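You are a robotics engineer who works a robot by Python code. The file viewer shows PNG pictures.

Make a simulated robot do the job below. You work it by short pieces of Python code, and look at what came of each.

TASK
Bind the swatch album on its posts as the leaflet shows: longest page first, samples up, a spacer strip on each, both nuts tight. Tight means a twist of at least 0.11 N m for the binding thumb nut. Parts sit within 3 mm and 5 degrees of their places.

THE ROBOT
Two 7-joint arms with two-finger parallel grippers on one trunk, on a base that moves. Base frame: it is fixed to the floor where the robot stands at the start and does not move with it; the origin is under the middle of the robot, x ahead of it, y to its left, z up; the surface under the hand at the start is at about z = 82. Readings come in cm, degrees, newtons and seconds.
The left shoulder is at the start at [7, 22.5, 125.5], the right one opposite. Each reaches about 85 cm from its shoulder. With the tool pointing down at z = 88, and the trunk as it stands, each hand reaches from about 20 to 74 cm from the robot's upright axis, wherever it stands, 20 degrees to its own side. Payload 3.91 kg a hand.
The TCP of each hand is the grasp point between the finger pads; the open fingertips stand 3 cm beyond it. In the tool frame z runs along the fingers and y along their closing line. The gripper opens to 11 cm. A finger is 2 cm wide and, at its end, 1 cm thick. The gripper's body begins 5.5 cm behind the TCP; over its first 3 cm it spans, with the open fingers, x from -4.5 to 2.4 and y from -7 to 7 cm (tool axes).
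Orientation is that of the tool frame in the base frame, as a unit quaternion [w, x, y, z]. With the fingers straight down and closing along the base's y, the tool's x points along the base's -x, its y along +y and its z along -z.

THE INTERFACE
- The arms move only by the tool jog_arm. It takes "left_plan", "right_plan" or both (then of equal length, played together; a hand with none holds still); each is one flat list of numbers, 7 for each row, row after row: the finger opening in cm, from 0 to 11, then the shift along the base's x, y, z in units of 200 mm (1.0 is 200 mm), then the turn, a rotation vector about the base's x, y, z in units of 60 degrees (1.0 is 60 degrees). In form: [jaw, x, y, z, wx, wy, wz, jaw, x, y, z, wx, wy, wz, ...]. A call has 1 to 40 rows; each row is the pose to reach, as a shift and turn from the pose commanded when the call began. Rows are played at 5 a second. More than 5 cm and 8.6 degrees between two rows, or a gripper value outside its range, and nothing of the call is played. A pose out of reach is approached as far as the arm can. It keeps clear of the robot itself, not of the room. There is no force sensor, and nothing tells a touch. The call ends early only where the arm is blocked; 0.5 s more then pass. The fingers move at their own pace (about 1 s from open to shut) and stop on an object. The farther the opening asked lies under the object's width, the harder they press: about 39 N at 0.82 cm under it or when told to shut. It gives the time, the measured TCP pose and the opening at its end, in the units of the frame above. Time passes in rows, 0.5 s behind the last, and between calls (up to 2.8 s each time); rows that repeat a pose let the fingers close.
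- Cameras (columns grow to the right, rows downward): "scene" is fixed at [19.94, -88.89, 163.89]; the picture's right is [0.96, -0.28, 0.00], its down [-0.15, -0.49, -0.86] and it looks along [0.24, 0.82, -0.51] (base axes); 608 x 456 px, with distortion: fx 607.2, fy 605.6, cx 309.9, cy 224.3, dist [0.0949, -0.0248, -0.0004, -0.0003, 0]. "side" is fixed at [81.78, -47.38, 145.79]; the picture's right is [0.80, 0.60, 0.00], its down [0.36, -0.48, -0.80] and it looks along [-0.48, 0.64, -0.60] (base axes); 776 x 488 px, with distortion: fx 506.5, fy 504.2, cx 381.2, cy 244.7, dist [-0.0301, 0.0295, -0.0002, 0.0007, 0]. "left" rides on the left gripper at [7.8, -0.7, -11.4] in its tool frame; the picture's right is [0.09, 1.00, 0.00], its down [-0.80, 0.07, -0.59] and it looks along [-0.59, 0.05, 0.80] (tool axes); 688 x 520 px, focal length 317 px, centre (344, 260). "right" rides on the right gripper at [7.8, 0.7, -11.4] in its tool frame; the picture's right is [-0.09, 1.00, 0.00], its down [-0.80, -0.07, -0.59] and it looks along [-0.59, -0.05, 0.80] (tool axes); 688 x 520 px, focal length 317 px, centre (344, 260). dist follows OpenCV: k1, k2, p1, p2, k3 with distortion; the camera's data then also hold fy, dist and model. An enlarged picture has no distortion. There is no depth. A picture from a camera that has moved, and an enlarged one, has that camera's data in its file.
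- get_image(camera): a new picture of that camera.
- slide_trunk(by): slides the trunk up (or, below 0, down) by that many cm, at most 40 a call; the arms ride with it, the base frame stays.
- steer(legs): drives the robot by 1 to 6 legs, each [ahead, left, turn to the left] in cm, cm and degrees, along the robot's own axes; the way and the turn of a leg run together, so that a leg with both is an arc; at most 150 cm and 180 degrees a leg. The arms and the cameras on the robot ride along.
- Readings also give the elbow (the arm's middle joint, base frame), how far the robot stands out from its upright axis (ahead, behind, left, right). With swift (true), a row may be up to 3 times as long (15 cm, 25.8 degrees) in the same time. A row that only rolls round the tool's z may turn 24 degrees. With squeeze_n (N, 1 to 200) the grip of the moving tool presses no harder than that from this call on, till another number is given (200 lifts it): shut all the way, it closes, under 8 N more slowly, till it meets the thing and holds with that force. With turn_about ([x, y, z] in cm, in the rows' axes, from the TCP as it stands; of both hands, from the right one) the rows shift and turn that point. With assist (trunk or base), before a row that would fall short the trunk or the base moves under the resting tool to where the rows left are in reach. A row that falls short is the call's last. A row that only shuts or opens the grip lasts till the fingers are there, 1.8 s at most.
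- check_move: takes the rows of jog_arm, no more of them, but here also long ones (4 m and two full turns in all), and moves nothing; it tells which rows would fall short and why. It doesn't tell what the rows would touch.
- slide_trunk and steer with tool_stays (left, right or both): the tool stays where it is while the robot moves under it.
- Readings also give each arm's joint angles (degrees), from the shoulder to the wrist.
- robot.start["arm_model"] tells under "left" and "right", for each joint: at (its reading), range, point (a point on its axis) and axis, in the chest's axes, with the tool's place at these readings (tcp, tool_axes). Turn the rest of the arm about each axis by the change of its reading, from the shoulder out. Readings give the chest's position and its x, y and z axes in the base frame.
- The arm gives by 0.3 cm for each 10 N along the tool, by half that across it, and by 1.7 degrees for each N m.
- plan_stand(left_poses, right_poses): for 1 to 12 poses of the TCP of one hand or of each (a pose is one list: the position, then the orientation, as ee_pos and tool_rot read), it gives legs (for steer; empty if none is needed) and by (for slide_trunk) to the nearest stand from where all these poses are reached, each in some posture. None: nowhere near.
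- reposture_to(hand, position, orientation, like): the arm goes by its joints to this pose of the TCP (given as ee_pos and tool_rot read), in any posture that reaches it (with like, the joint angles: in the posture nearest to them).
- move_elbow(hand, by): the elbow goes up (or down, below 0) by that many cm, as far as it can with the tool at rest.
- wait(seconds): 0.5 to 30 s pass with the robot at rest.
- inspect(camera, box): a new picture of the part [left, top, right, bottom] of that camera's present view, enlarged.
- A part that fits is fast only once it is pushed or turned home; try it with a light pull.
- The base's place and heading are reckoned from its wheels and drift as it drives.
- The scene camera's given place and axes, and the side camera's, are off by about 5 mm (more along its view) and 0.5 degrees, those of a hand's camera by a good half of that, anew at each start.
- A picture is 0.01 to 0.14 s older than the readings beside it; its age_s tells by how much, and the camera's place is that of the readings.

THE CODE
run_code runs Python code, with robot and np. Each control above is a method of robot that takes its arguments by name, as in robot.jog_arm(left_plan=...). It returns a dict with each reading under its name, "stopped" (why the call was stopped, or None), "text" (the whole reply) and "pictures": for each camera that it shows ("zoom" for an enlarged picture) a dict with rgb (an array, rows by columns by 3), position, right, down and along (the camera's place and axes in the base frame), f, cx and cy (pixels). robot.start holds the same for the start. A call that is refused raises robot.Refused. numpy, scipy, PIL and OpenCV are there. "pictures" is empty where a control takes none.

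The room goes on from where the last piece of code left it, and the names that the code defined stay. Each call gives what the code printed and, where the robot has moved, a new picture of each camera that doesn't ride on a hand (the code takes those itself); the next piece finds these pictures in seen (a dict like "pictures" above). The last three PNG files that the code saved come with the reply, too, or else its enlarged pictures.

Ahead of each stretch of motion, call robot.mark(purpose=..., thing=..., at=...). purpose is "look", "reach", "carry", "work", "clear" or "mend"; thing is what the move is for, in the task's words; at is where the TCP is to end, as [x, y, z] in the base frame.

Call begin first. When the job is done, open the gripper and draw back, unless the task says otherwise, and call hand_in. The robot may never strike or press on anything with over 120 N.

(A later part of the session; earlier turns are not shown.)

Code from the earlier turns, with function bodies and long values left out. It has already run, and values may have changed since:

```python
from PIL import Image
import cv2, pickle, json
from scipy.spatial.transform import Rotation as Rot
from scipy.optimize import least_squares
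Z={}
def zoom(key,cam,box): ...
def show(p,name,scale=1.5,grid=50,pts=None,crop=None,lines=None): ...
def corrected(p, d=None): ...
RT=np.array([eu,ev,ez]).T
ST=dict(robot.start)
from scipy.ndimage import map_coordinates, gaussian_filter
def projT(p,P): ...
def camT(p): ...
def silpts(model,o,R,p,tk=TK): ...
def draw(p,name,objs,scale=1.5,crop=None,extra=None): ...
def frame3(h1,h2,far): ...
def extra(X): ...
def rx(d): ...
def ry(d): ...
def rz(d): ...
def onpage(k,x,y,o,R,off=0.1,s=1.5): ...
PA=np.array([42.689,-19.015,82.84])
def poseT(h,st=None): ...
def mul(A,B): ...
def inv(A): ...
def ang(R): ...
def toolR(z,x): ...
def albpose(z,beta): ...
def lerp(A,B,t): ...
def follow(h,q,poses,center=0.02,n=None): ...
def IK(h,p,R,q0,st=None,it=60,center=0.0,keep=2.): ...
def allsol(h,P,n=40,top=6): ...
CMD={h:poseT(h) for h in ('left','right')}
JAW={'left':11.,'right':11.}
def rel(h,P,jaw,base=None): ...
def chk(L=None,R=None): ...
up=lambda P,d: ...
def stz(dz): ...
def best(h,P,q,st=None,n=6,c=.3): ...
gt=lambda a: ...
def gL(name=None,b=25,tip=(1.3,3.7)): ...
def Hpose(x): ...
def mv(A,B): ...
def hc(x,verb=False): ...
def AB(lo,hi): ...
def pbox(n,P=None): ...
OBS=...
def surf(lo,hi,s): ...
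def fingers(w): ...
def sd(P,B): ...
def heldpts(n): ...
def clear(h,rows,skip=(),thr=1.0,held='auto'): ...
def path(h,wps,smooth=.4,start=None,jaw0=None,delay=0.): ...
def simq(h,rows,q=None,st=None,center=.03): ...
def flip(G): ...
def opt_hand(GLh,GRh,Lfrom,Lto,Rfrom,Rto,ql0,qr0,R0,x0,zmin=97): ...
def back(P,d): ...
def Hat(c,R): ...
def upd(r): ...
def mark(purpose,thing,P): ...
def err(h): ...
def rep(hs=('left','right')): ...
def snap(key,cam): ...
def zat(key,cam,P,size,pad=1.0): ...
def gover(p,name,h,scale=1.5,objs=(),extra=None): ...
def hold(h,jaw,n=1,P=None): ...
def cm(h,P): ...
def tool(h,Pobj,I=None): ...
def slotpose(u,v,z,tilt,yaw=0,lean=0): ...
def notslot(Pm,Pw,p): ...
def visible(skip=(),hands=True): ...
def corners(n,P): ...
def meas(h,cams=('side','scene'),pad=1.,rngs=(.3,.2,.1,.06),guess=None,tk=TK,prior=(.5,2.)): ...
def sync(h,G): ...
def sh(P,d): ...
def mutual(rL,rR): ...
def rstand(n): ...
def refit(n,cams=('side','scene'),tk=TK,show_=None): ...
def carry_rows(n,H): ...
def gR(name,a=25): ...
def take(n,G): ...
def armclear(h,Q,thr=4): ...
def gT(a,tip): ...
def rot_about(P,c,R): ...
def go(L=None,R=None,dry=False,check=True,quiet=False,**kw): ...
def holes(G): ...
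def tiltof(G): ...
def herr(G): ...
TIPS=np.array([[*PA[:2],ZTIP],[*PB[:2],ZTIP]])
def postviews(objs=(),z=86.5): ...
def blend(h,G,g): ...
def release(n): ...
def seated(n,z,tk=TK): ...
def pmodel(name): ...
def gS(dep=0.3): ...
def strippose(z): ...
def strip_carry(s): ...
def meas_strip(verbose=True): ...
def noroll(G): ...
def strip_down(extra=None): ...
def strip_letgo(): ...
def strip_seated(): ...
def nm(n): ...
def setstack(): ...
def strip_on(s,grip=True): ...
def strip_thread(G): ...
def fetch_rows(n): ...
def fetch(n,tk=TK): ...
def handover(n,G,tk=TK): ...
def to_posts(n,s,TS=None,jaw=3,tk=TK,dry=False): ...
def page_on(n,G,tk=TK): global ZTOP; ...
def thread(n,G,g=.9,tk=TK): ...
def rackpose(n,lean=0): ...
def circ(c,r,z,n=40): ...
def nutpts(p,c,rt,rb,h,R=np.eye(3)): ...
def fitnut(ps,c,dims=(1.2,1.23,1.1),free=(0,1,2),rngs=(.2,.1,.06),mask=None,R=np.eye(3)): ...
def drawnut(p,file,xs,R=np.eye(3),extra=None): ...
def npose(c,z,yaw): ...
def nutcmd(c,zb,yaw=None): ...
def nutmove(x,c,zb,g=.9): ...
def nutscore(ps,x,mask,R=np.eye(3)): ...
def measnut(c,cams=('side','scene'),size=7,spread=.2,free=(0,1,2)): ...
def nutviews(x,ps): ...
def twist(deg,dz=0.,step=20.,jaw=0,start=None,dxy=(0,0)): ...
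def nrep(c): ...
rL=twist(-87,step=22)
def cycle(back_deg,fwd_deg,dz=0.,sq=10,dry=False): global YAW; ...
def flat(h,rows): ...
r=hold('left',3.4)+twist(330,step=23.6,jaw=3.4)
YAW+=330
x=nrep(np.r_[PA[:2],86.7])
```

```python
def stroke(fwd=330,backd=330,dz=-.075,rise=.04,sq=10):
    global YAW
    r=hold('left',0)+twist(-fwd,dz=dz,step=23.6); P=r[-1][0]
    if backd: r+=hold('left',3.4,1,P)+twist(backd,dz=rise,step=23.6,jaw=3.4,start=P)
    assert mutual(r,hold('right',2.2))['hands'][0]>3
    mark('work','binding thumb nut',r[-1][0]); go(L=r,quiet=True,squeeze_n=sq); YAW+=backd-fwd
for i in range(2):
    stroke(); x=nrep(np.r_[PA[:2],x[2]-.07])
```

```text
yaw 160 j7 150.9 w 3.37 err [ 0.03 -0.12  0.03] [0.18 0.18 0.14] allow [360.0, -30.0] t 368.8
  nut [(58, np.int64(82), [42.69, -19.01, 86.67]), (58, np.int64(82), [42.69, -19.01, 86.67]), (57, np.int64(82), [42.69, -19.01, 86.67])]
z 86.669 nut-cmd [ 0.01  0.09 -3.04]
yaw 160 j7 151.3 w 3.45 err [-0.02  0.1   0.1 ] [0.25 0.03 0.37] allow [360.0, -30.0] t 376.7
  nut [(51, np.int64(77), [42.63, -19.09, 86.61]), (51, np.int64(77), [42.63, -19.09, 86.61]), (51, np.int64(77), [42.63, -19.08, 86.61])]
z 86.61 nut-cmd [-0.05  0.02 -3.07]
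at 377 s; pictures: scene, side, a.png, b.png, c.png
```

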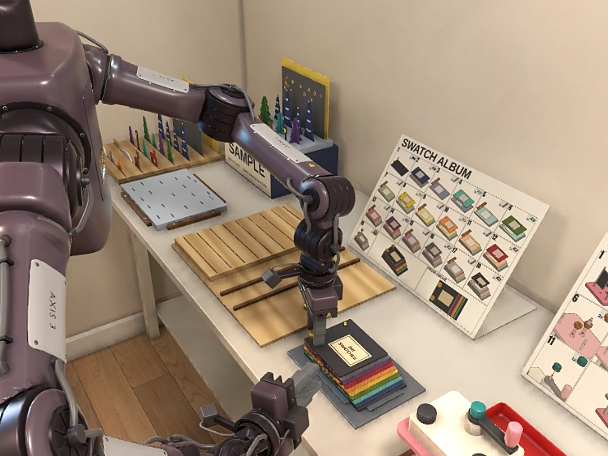

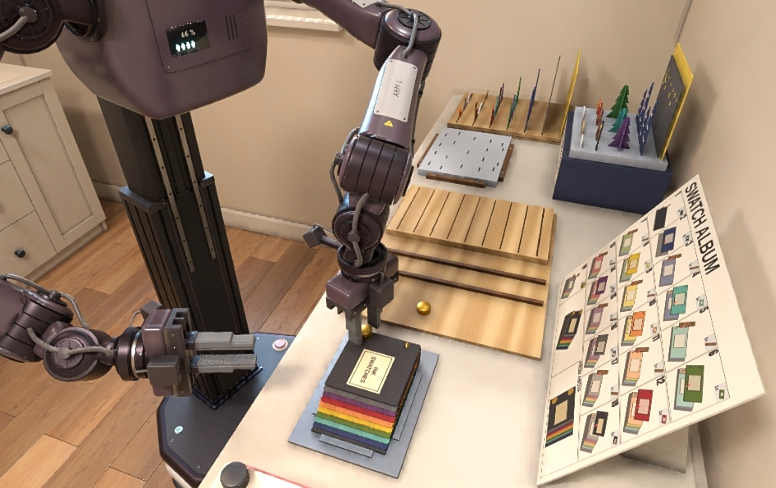

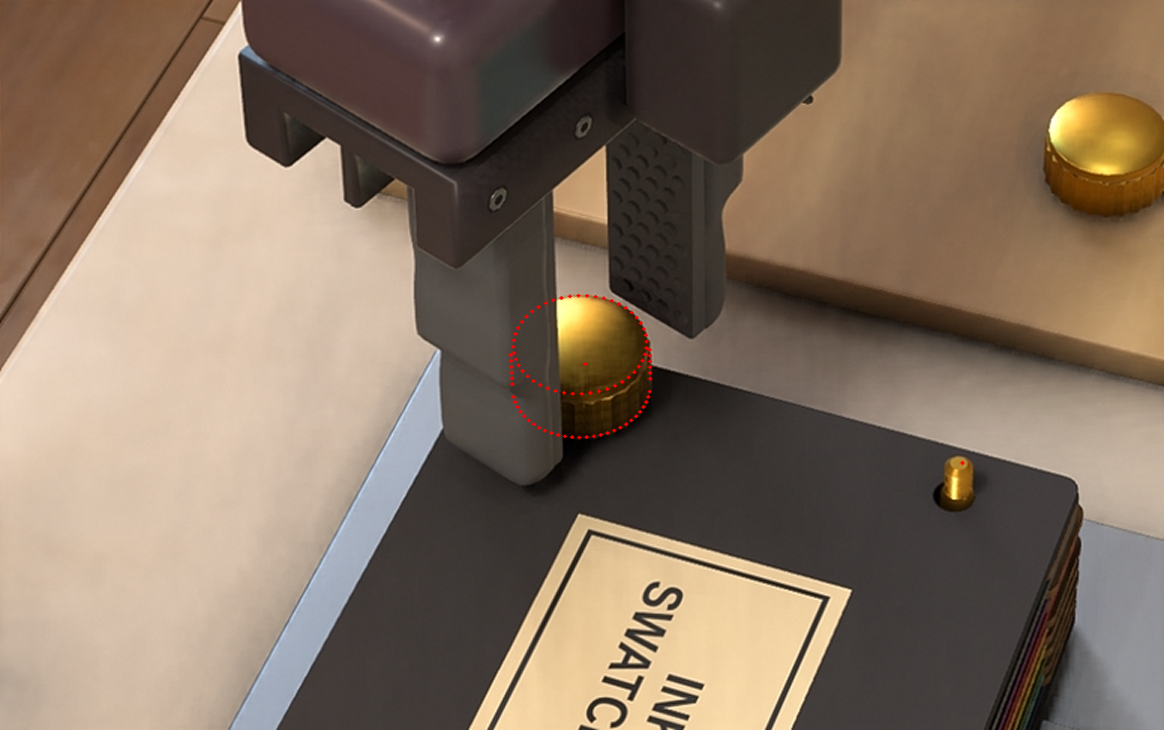

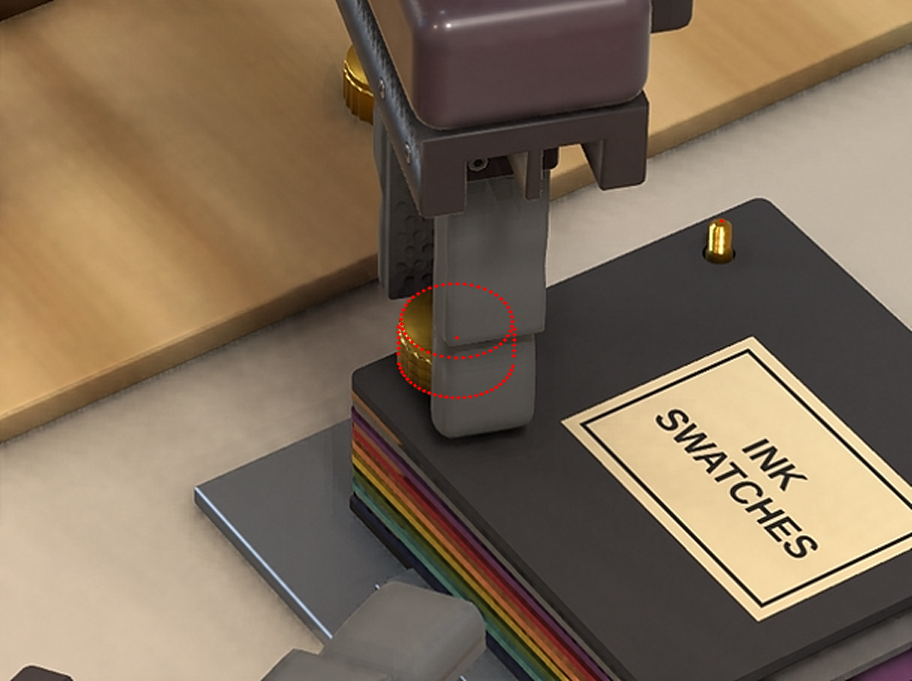

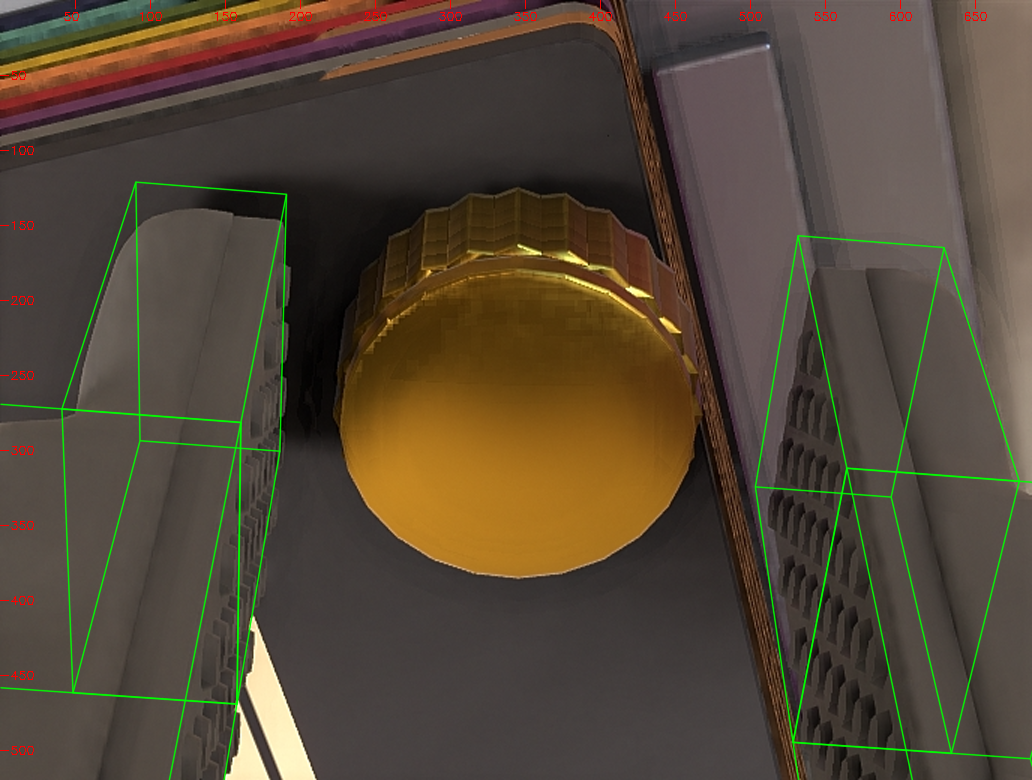

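```python
for i in range(2):
    stroke(rise=.03); x=nrep(np.r_[x[:2],x[2]-.07])
```

```text
yaw 160 j7 150.2 w 3.38 err [ 0.01 -0.15 -0.08] [ 0.18 -0.18  0.02] allow [360.0, -30.0] t 384.7
  nut [(59, np.int64(82), [42.65, -19.01, 86.53]), (59, np.int64(82), [42.65, -19.0, 86.53]), (58, np.int64(82), [42.65, -19.01, 86.53])]
z 86.534 nut-cmd [-0.03  0.09 -3.1 ]
yaw 160 j7 150.3 w 3.65 err [-0.05  0.11  0.05] [0.29 0.14 0.14] allow [360.0, -30.0] t 393.0
  nut [(52, np.int64(79), [42.74, -19.02, 86.5]), (51, np.int64(79), [42.74, -19.01, 86.49]), (51, np.int64(79), [42.74, -19.02, 86.49])]
z 86.5 nut-cmd [ 0.06  0.08 -3.09]
at 393 s; pictures: scene, side, a.png, b.png, c.png
```

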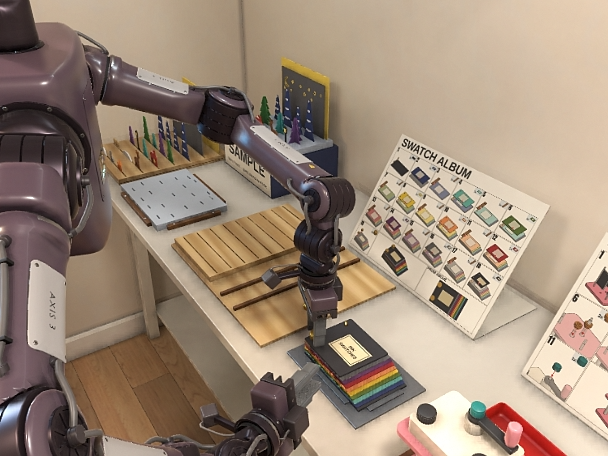

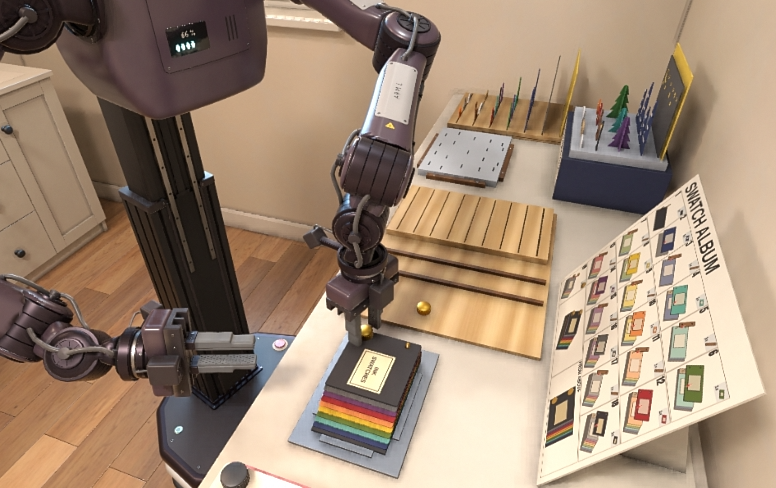

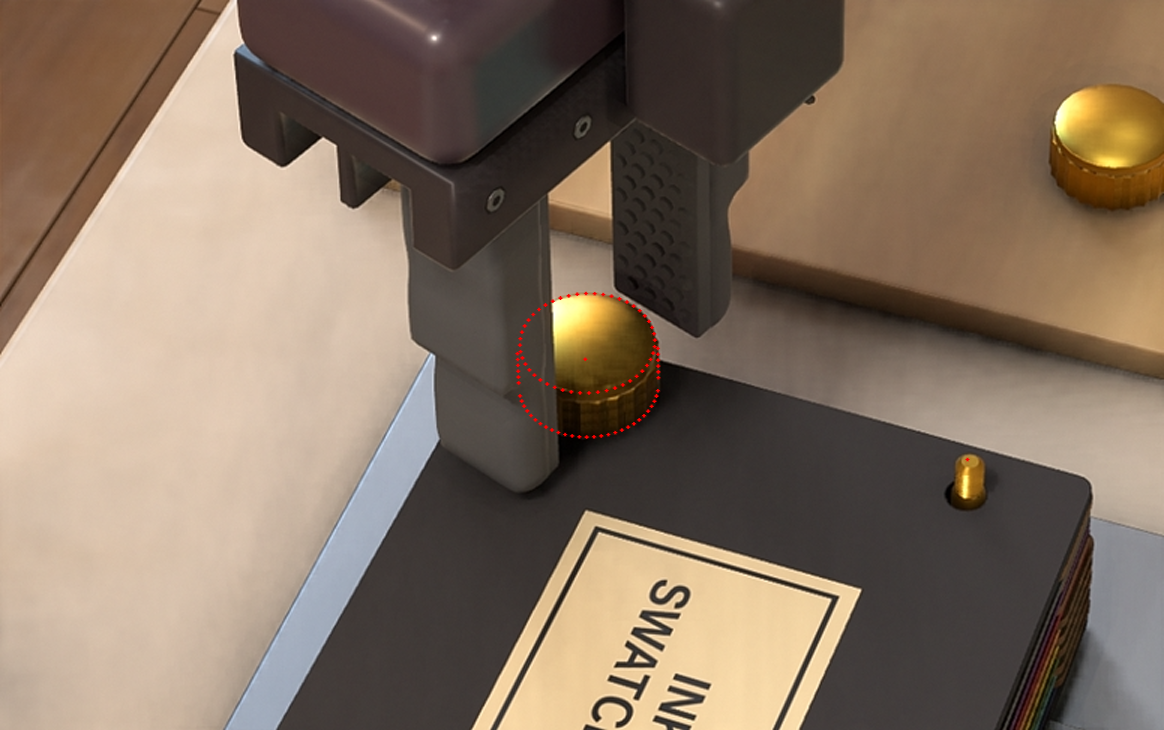

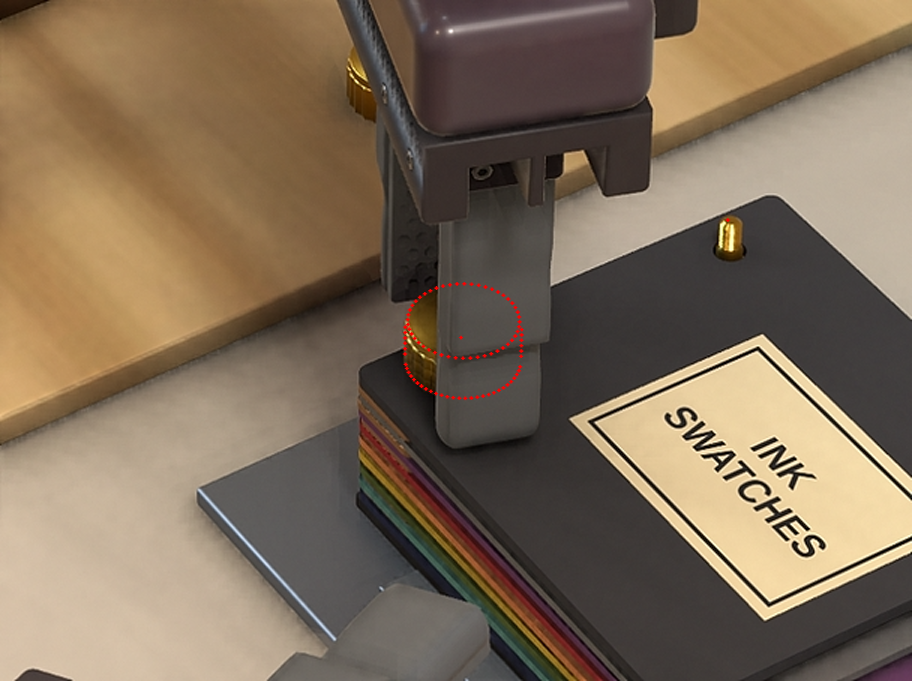

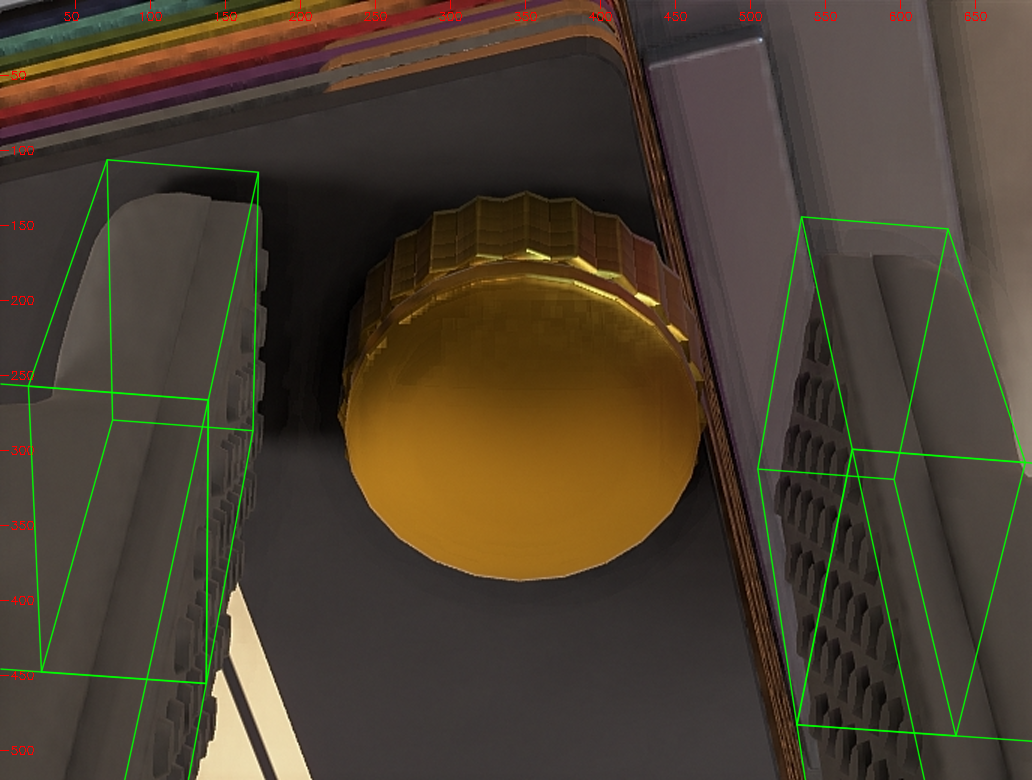

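```python
def camdelta(p0,p1,dbg=None):
    g0,g1=[cv2.cvtColor(np.asarray(p['rgb']).astype(np.uint8),cv2.COLOR_RGB2GRAY) for p in (p0,p1)]
    q=corrected(p0); pts=cv2.goodFeaturesToTrack(g0,900,.01,6); n1,st,_=cv2.calcOpticalFlowPyrLK(g0,g1,pts,None,winSize=(17,17),maxLevel=2)
    a=pts[st[:,0]==1,0].astype(float); b=n1[st[:,0]==1,0].astype(float)
    Rc=np.array([q['right'],q['down'],q['along']])@RT   # table -> camera
    c=camT(q); d=np.c_[(a[:,0]-q['cx'])/q['f'],(a[:,1]-q['cy'])/q['f'],np.ones(len(a))]@Rc
    t=np.where(d[:,2]<-.02,(82.4-c[2])/np.minimum(d[:,2],-.02),200.); o,R,_h=OBS['leaflet']; nrm=R[:,0]; tl=((o-c)@nrm)/(d@nrm+1e-9); t=np.where((tl>0)&(tl<t),tl,t); W=c+d*t[:,None]
    vis=visible([k for k in OBS if k!='stack'])(W,W,q); alb=(W[:,0]>38.5)&(W[:,0]<54)&(W[:,1]>-38)&(W[:,1]<-15.5)
    ok=vis&~alb&(W[:,0]>31); W,a,b=W[ok],a[ok],b[ok]; tcp=poseT('left')[0]
    def f(x):
        Rd=Rot.from_rotvec(np.radians(x[3:])).as_matrix(); Wl=(W-tcp-x[:3])@Rd+tcp; Pc=(Wl-c)@Rc.T
        return np.r_[((np.c_[Pc[:,0]/Pc[:,2]*q['f']+q['cx'],Pc[:,1]/Pc[:,2]*q['f']+q['cy']]-b)/.2).ravel(),x[:3]/.3,x[3:]/1.]
    s=least_squares(f,np.zeros(6),loss='cauchy'); r=np.abs(s.fun[:-6]).reshape(-1,2).max(1)
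    if dbg: show(p0,dbg,1.5,pts=a[r<1.5])
    print('  hand moved',s.x[:3].round(3),'turned',s.x[3:].round(3),'pts',int((r<1.5).sum()),len(r)); return s.x
def springback(dbg=None):
    p0=snap('t0','left'); e0=err('left'); j0=ST['left_joint angles'][6]; w=ST['left_width']; h0=zoom('h0','left',[270,195,420,308])
    go(L=hold('left',3.4),quiet=True); p1=snap('t1','left'); e1=err('left')
    print('w',w,'j7',j0,ST['left_joint angles'][6],'yaw err',e0[1][2].round(2),e1[1][2].round(2)); d=camdelta(p0,p1,dbg); print('  twist ~',round(-d[5]/1.7,3),'N m'); return h0
stroke(backd=0)
h0=springback('a.png'); show(h0,'b.png',1.5)
```

```text
w 2.4 j7 -155.1 -155.2 yaw err -0.03 0.22
  hand moved [-0.051 -0.001  0.147] turned [-0.275 -0.582 -0.017] pts 4 35
  twist ~ 0.01 N m
at 399 s; pictures: scene, side, a.png, b.png
```

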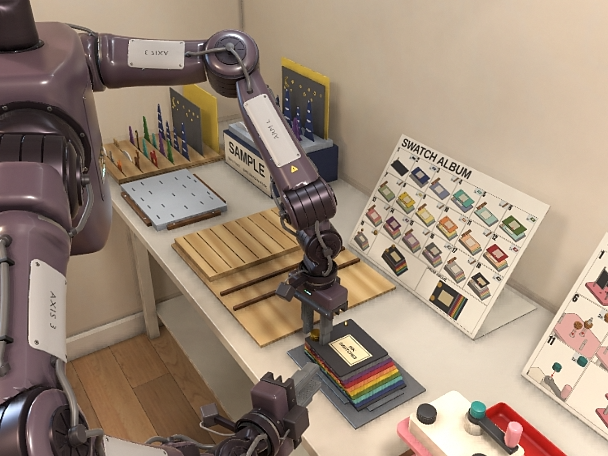

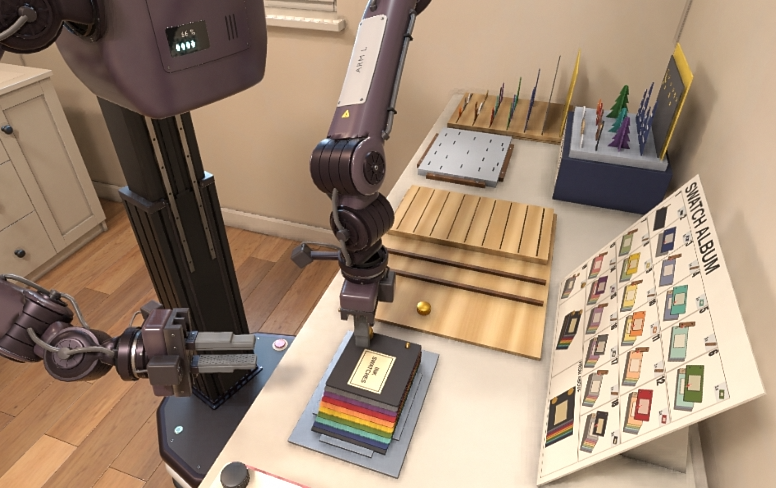

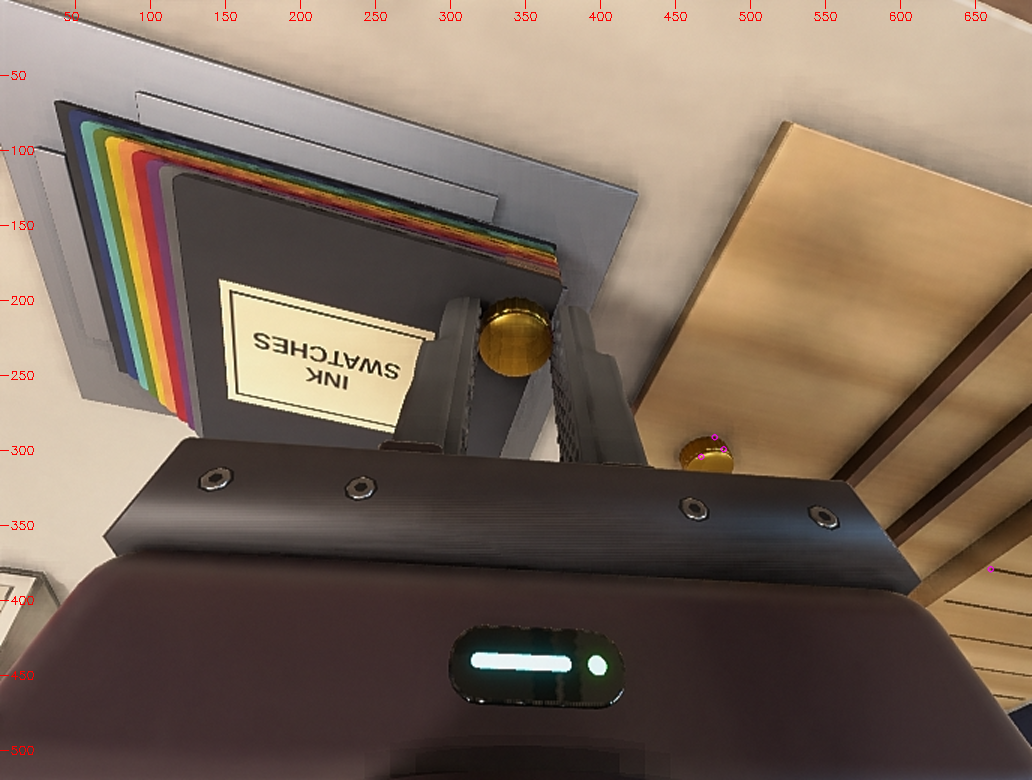

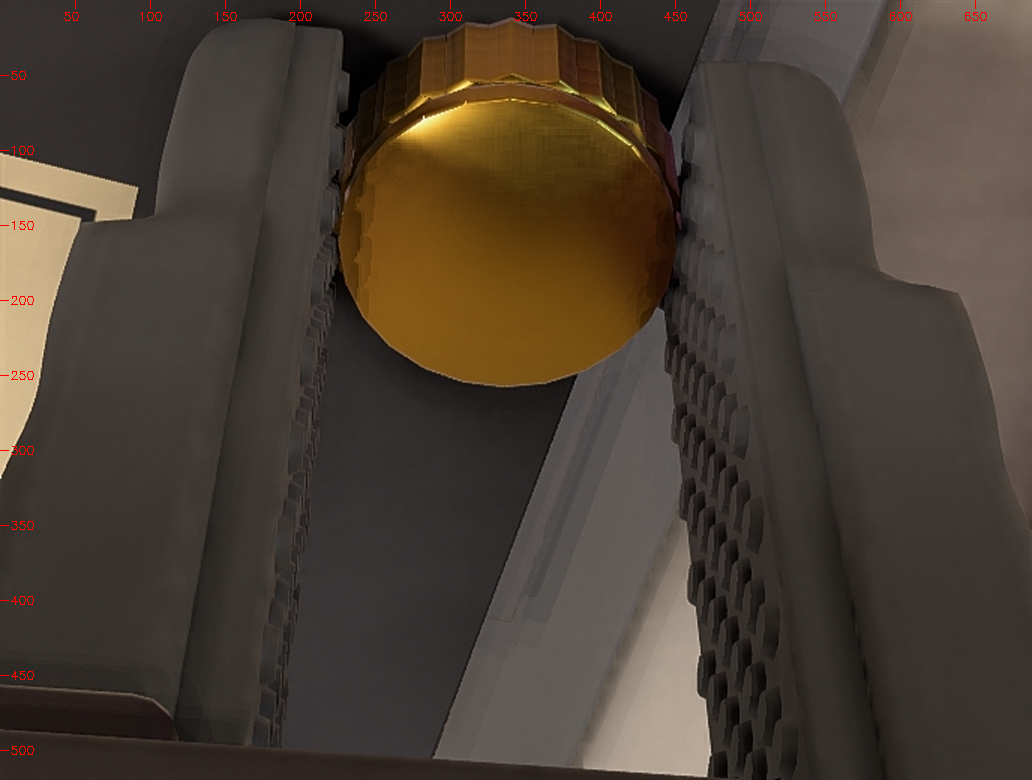

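```python
def camdelta(p0,p1,dbg=None):
    g0,g1=[gaussian_filter(np.log(np.asarray(p['rgb'],float).mean(-1)+12),1.0) for p in (p0,p1)]
    g0=g0-gaussian_filter(g0,5); g1=g1-gaussian_filter(g1,5)
    q=corrected(p0); gy,gx=np.gradient(g0); M=np.hypot(gx,gy); M[:8]=0;M[-8:]=0;M[:,:8]=0;M[:,-8:]=0
    hand=np.zeros(M.shape,np.uint8); cv2.fillPoly(hand,[np.array([[0,420],[55,350],[115,280],[235,285],[270,185],[410,190],[445,300],[575,310],[630,400],[688,480],[688,520],[0,520]],np.int32)],1); M[hand>0]=0
    yy,xx=np.nonzero(M>.012); a=np.c_[xx,yy].astype(float)
    Rc=np.array([q['right'],q['down'],q['along']])@RT; c=camT(q); d=np.c_[(a[:,0]-q['cx'])/q['f'],(a[:,1]-q['cy'])/q['f'],np.ones(len(a))]@Rc
    t=np.where(d[:,2]<-.02,(82.7-c[2])/np.minimum(d[:,2],-.02),200.); W=c+d*t[:,None]; ok=(W[:,0]>31)&(W[:,0]<70)&(W[:,1]>-46)
    for z in (82.7,84,85.2,86.4):
        V=c+d*((z-c[2])/np.minimum(d[:,2],-.02))[:,None]; ok&=~((V[:,0]>40.3)&(V[:,0]<52.2)&(V[:,1]>-36.6+(z-82.7)*1.6)&(V[:,1]<-17.2))
    W,a=W[ok],a[ok]; I0=map_coordinates(g0,[a[:,1],a[:,0]],order=1); tcp=poseT('left')[0]
    from scipy.ndimage import spline_filter
    s1=spline_filter(g1)
    def f(x):
        Rd=Rot.from_rotvec(np.radians(x[3:])).as_matrix(); Wl=(W-tcp-x[:3])@Rd+tcp; Pc=(Wl-c)@Rc.T
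        I=map_coordinates(s1,[Pc[:,1]/Pc[:,2]*q['f']+q['cy'],Pc[:,0]/Pc[:,2]*q['f']+q['cx']],order=3,prefilter=False,mode='nearest')
        return np.r_[(I-I0)/.015,x[:3]/.1,x[3:]/.3]
    s=least_squares(f,np.zeros(6),loss='soft_l1',diff_step=None,x_scale=.1); r=np.abs(s.fun[:-6])
    if dbg: show(p0,dbg,1.5,pts=a[r<1.5][::12])
    print('  hand moved',s.x[:3].round(3),'turned',s.x[3:].round(3),'pts',int((r<1.).sum()),len(r)); return s.x
d=camdelta(Z['t0'],Z['t1'],'a.png')
d=camdelta(Z['t1'],snap('t2','left'))
x=nrep(np.r_[x[:2],x[2]-.06]); d=camdelta(Z['t0'],Z['t1'],'c.png')
```

```text
hand moved [0.109 0.029 0.016] turned [0.08  0.033 0.049] pts 17491 26510
  hand moved [-0.001  0.001 -0.001] turned [ 0.    -0.003 -0.004] pts 27071 27325
yaw -170 j7 -155.2 w 3.42 err [ 0.13 -0.02  0.05] [0.13 0.22 0.22] allow [30.0, -360.0] t 398.7
  nut [(56, np.int64(76), [42.74, -19.04, 86.49]), (56, np.int64(77), [42.74, -19.03, 86.49]), (56, np.int64(76), [42.74, -19.04, 86.49])]
z 86.488 nut-cmd [ 0.06  0.07 -3.02]
  hand moved [0.109 0.029 0.016] turned [0.08  0.033 0.049] pts 17491 26510
at 399 s; pictures: a.png, b.png, c.png
```

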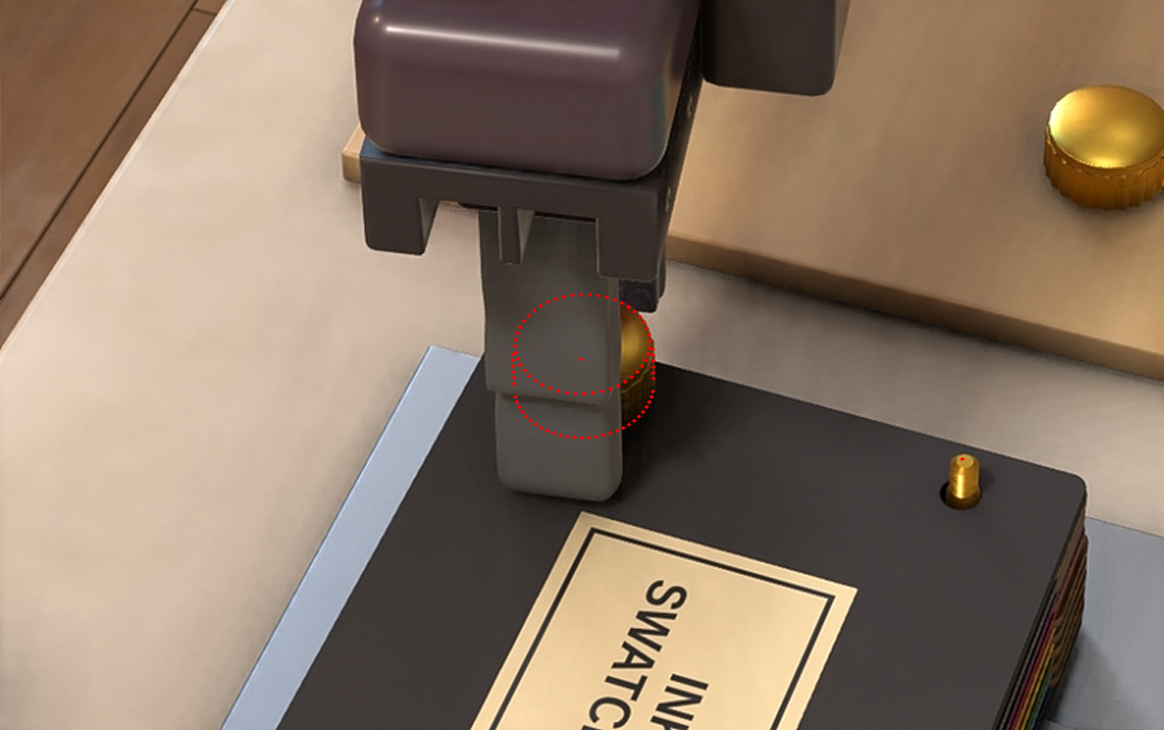

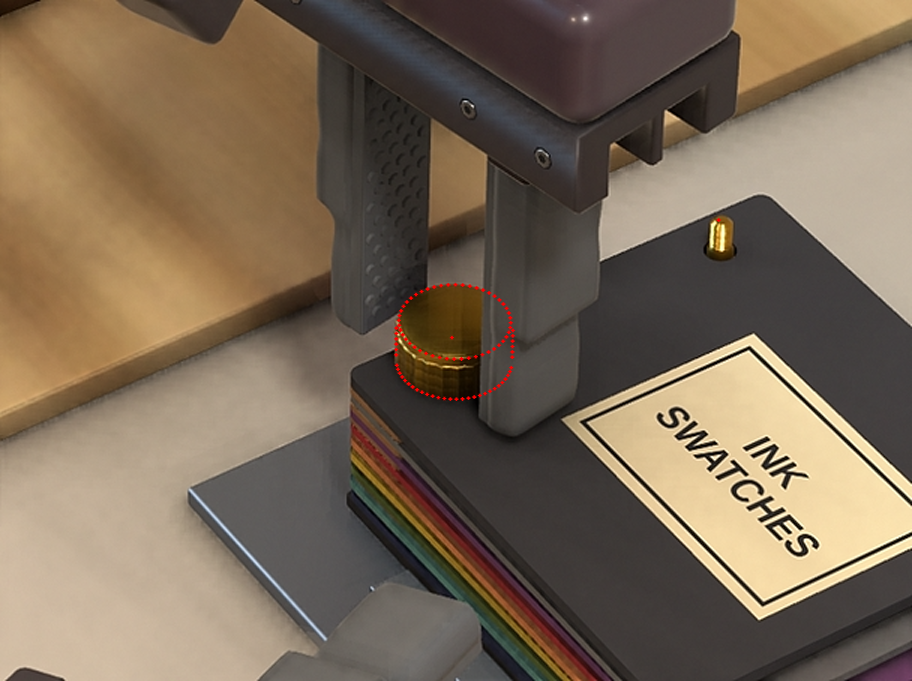

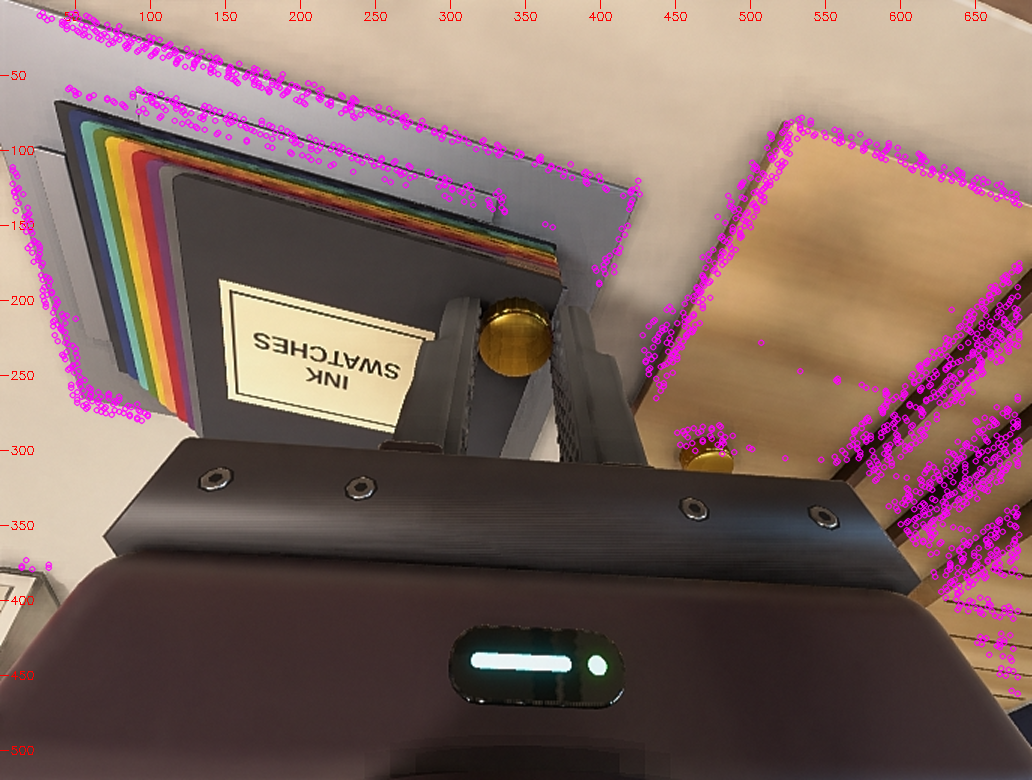

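```python
pr=zat('r','right',np.array([[42.7,-19.03,86.7]]),5,pad=.5); show(pr,'a.png',1.5); print(camT(pr),pr['f'])
pr2=zat('r2','right',np.array([[42.7,-19.03,86.7],[49.7,-19.07,86.7]]),10); drawnut(pr2,'b.png',[x],extra=TIPS)
pb=zat('s','scene',np.array([[42.7,-19.03,86.7]]),5); show(pb,'c.png',4,crop=(200,150,420,330))
```

```text
[ 16.375 -31.963  94.447] 1895.3
at 399 s; pictures: a.png, b.png, c.png
```

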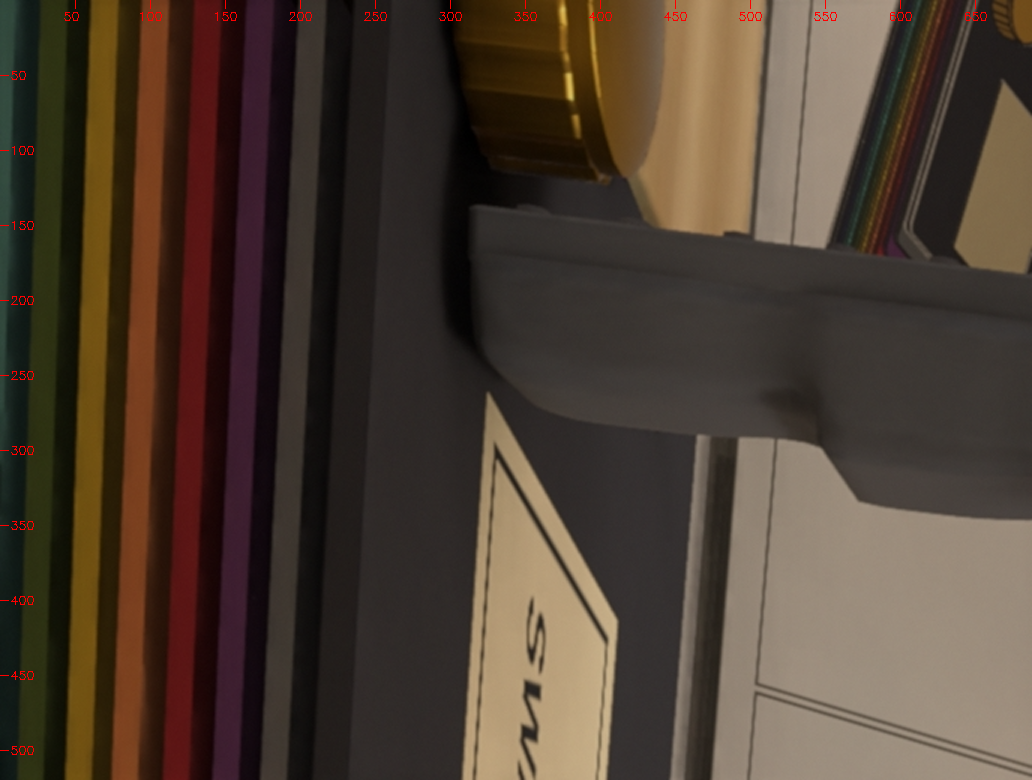

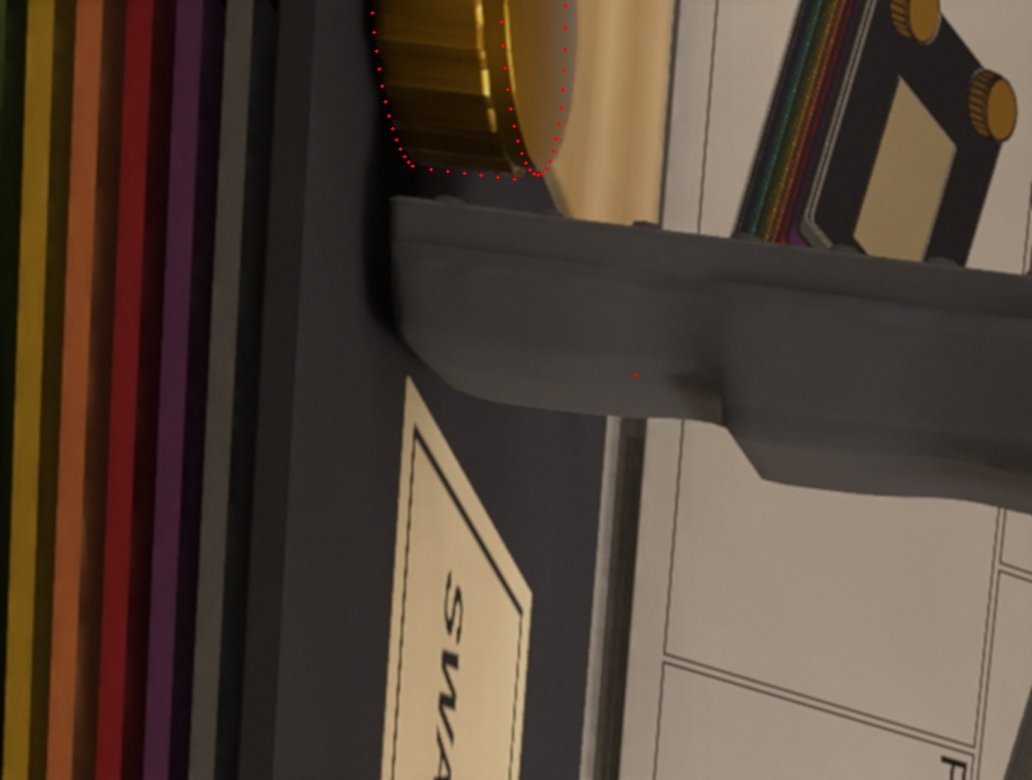

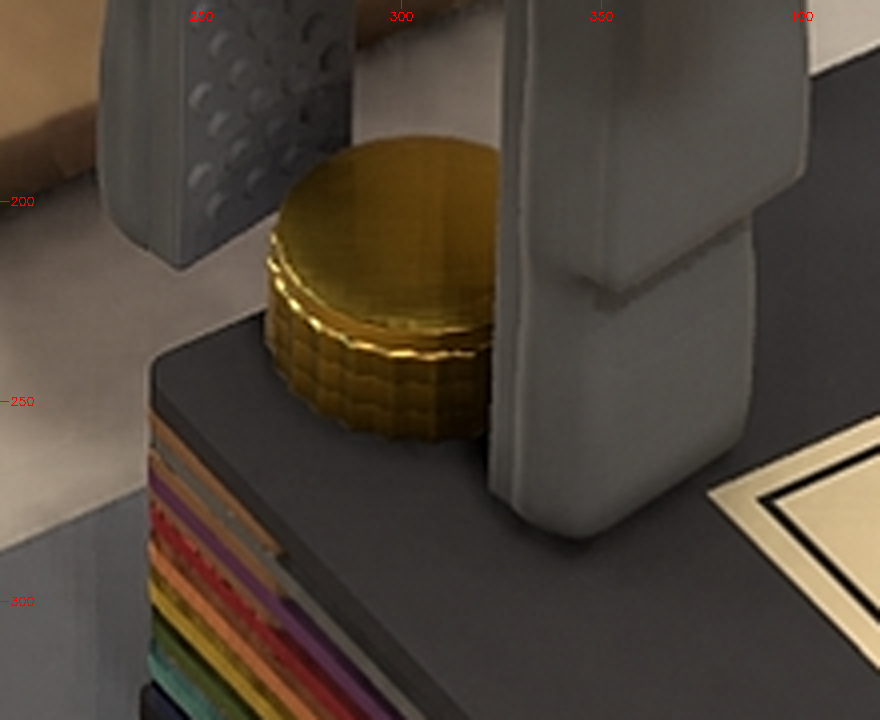

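```python
uv=projT(corrected(snap('_r','right')),np.array([[42.7,-19.03,86.4]]))[0]; print(uv)
GB=[int(uv[0]-57),0,int(uv[0]+58),87]
GA=[]
def gauge():
    p=zoom('g','right',GB); GA.append(np.asarray(p['rgb']).astype(np.uint8))
    Image.fromarray(cv2.resize(np.vstack([g[0:130,150:550] for g in GA[-4:]]),None,fx=2,fy=2,interpolation=cv2.INTER_CUBIC)).save('a.png')
def rewind(deg=330,rise=.03):
    global YAW
    r=([] if JAW['left']>3 else hold('left',3.4))+twist(deg,dz=rise,step=23.6,jaw=3.4); return r
def stroke2(back_deg=330,fwd=330,dz=-.06,rise=.04,sq=10,step=23.6):
    global YAW
    r=rewind(back_deg,rise) if back_deg else []; P=r[-1][0] if r else CMD['left']
    if back_deg or JAW['left']>0: r+=hold('left',0,1,P)
    r+=twist(-fwd,dz=dz,step=step,start=P)
    assert mutual(r,hold('right',2.2))['hands'][0]>3
    mark('work','binding thumb nut',r[-1][0]); go(L=r,quiet=True,squeeze_n=sq); YAW+=back_deg-fwd
gauge()
stroke2()
h0=springback(); gauge(); show(h0,'b.png',1.5)
x,ps=measnut(np.r_[x[:2],x[2]-.06]); print(CMD['left'][0])
```

```text
[265.8    -2.137]
w 2.41 j7 -155.7 -155.8 yaw err 0.11 0.11
  hand moved [0.065 0.019 0.019] turned [0.055 0.083 0.027] pts 18272 25740
  twist ~ -0.016 N m
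  nut [(51, np.int64(73), [42.69, -19.0, 86.48]), (51, np.int64(73), [42.69, -19.0, 86.48]), (50, np.int64(73), [42.69, -19.0, 86.48])]
[ 42.68  -19.104  89.493]
at 407 s; pictures: scene, side, a.png, b.png
```

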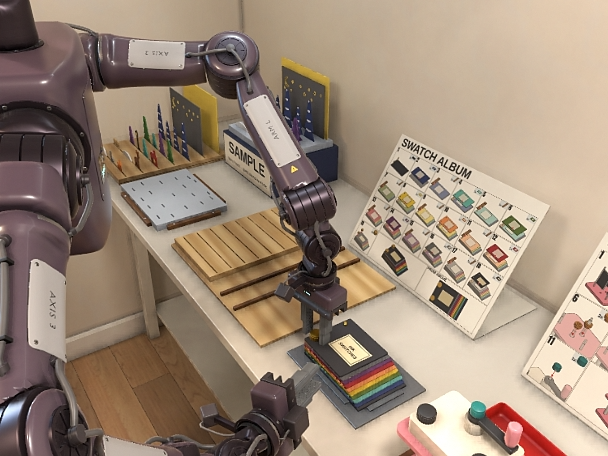

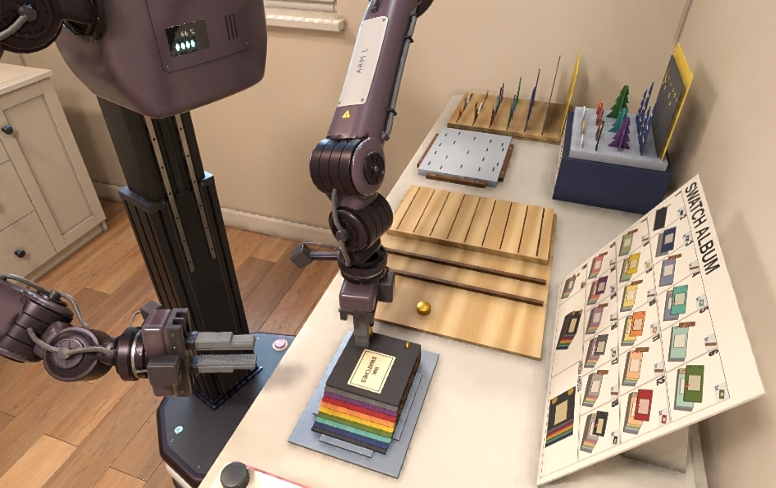

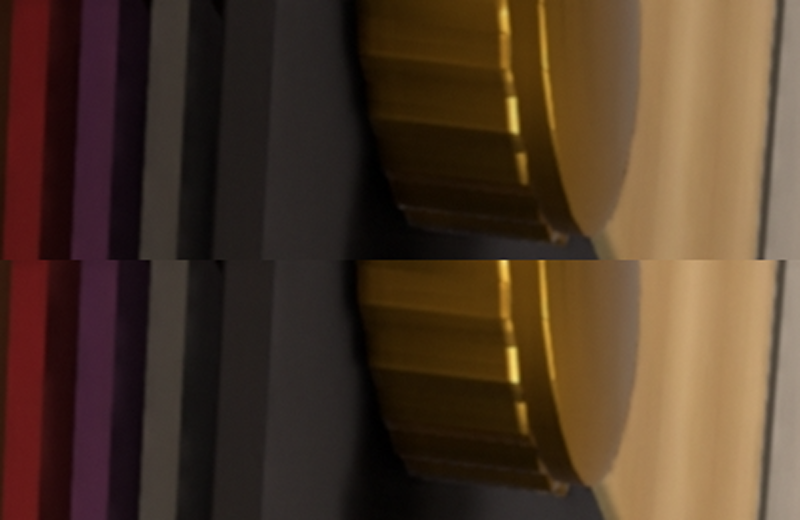

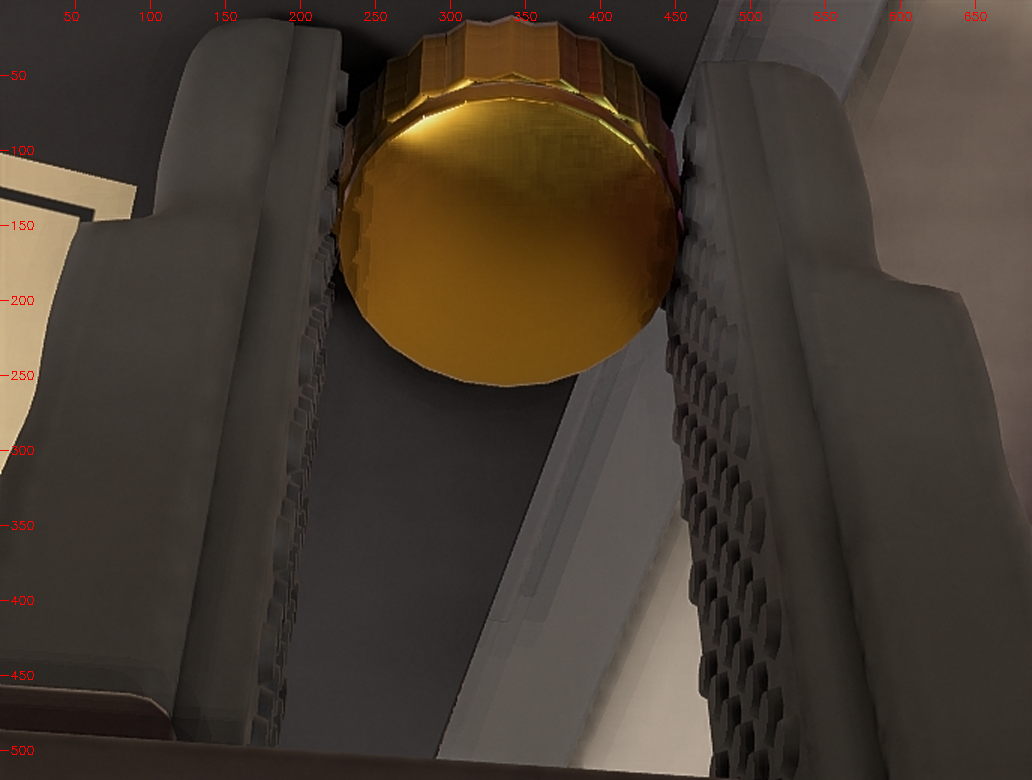

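```python
stroke2(0,7.5,dz=0,step=4)
h0=springback(); gauge(); show(h0,'b.png',1.5)
d=camdelta(Z['t2'],Z['t1'])
```

```text
w 2.43 j7 -161.7 -161.7 yaw err 0.32 0.32
  hand moved [-0.042  0.087  0.042] turned [ 0.017 -0.032 -0.093] pts 19692 27892
  twist ~ 0.055 N m
  hand moved [ 0.586 -0.006 -0.304] turned [ 0.704  4.821 -0.7  ] pts 4652 27331
at 410 s; pictures: scene, side, a.png, b.png
```

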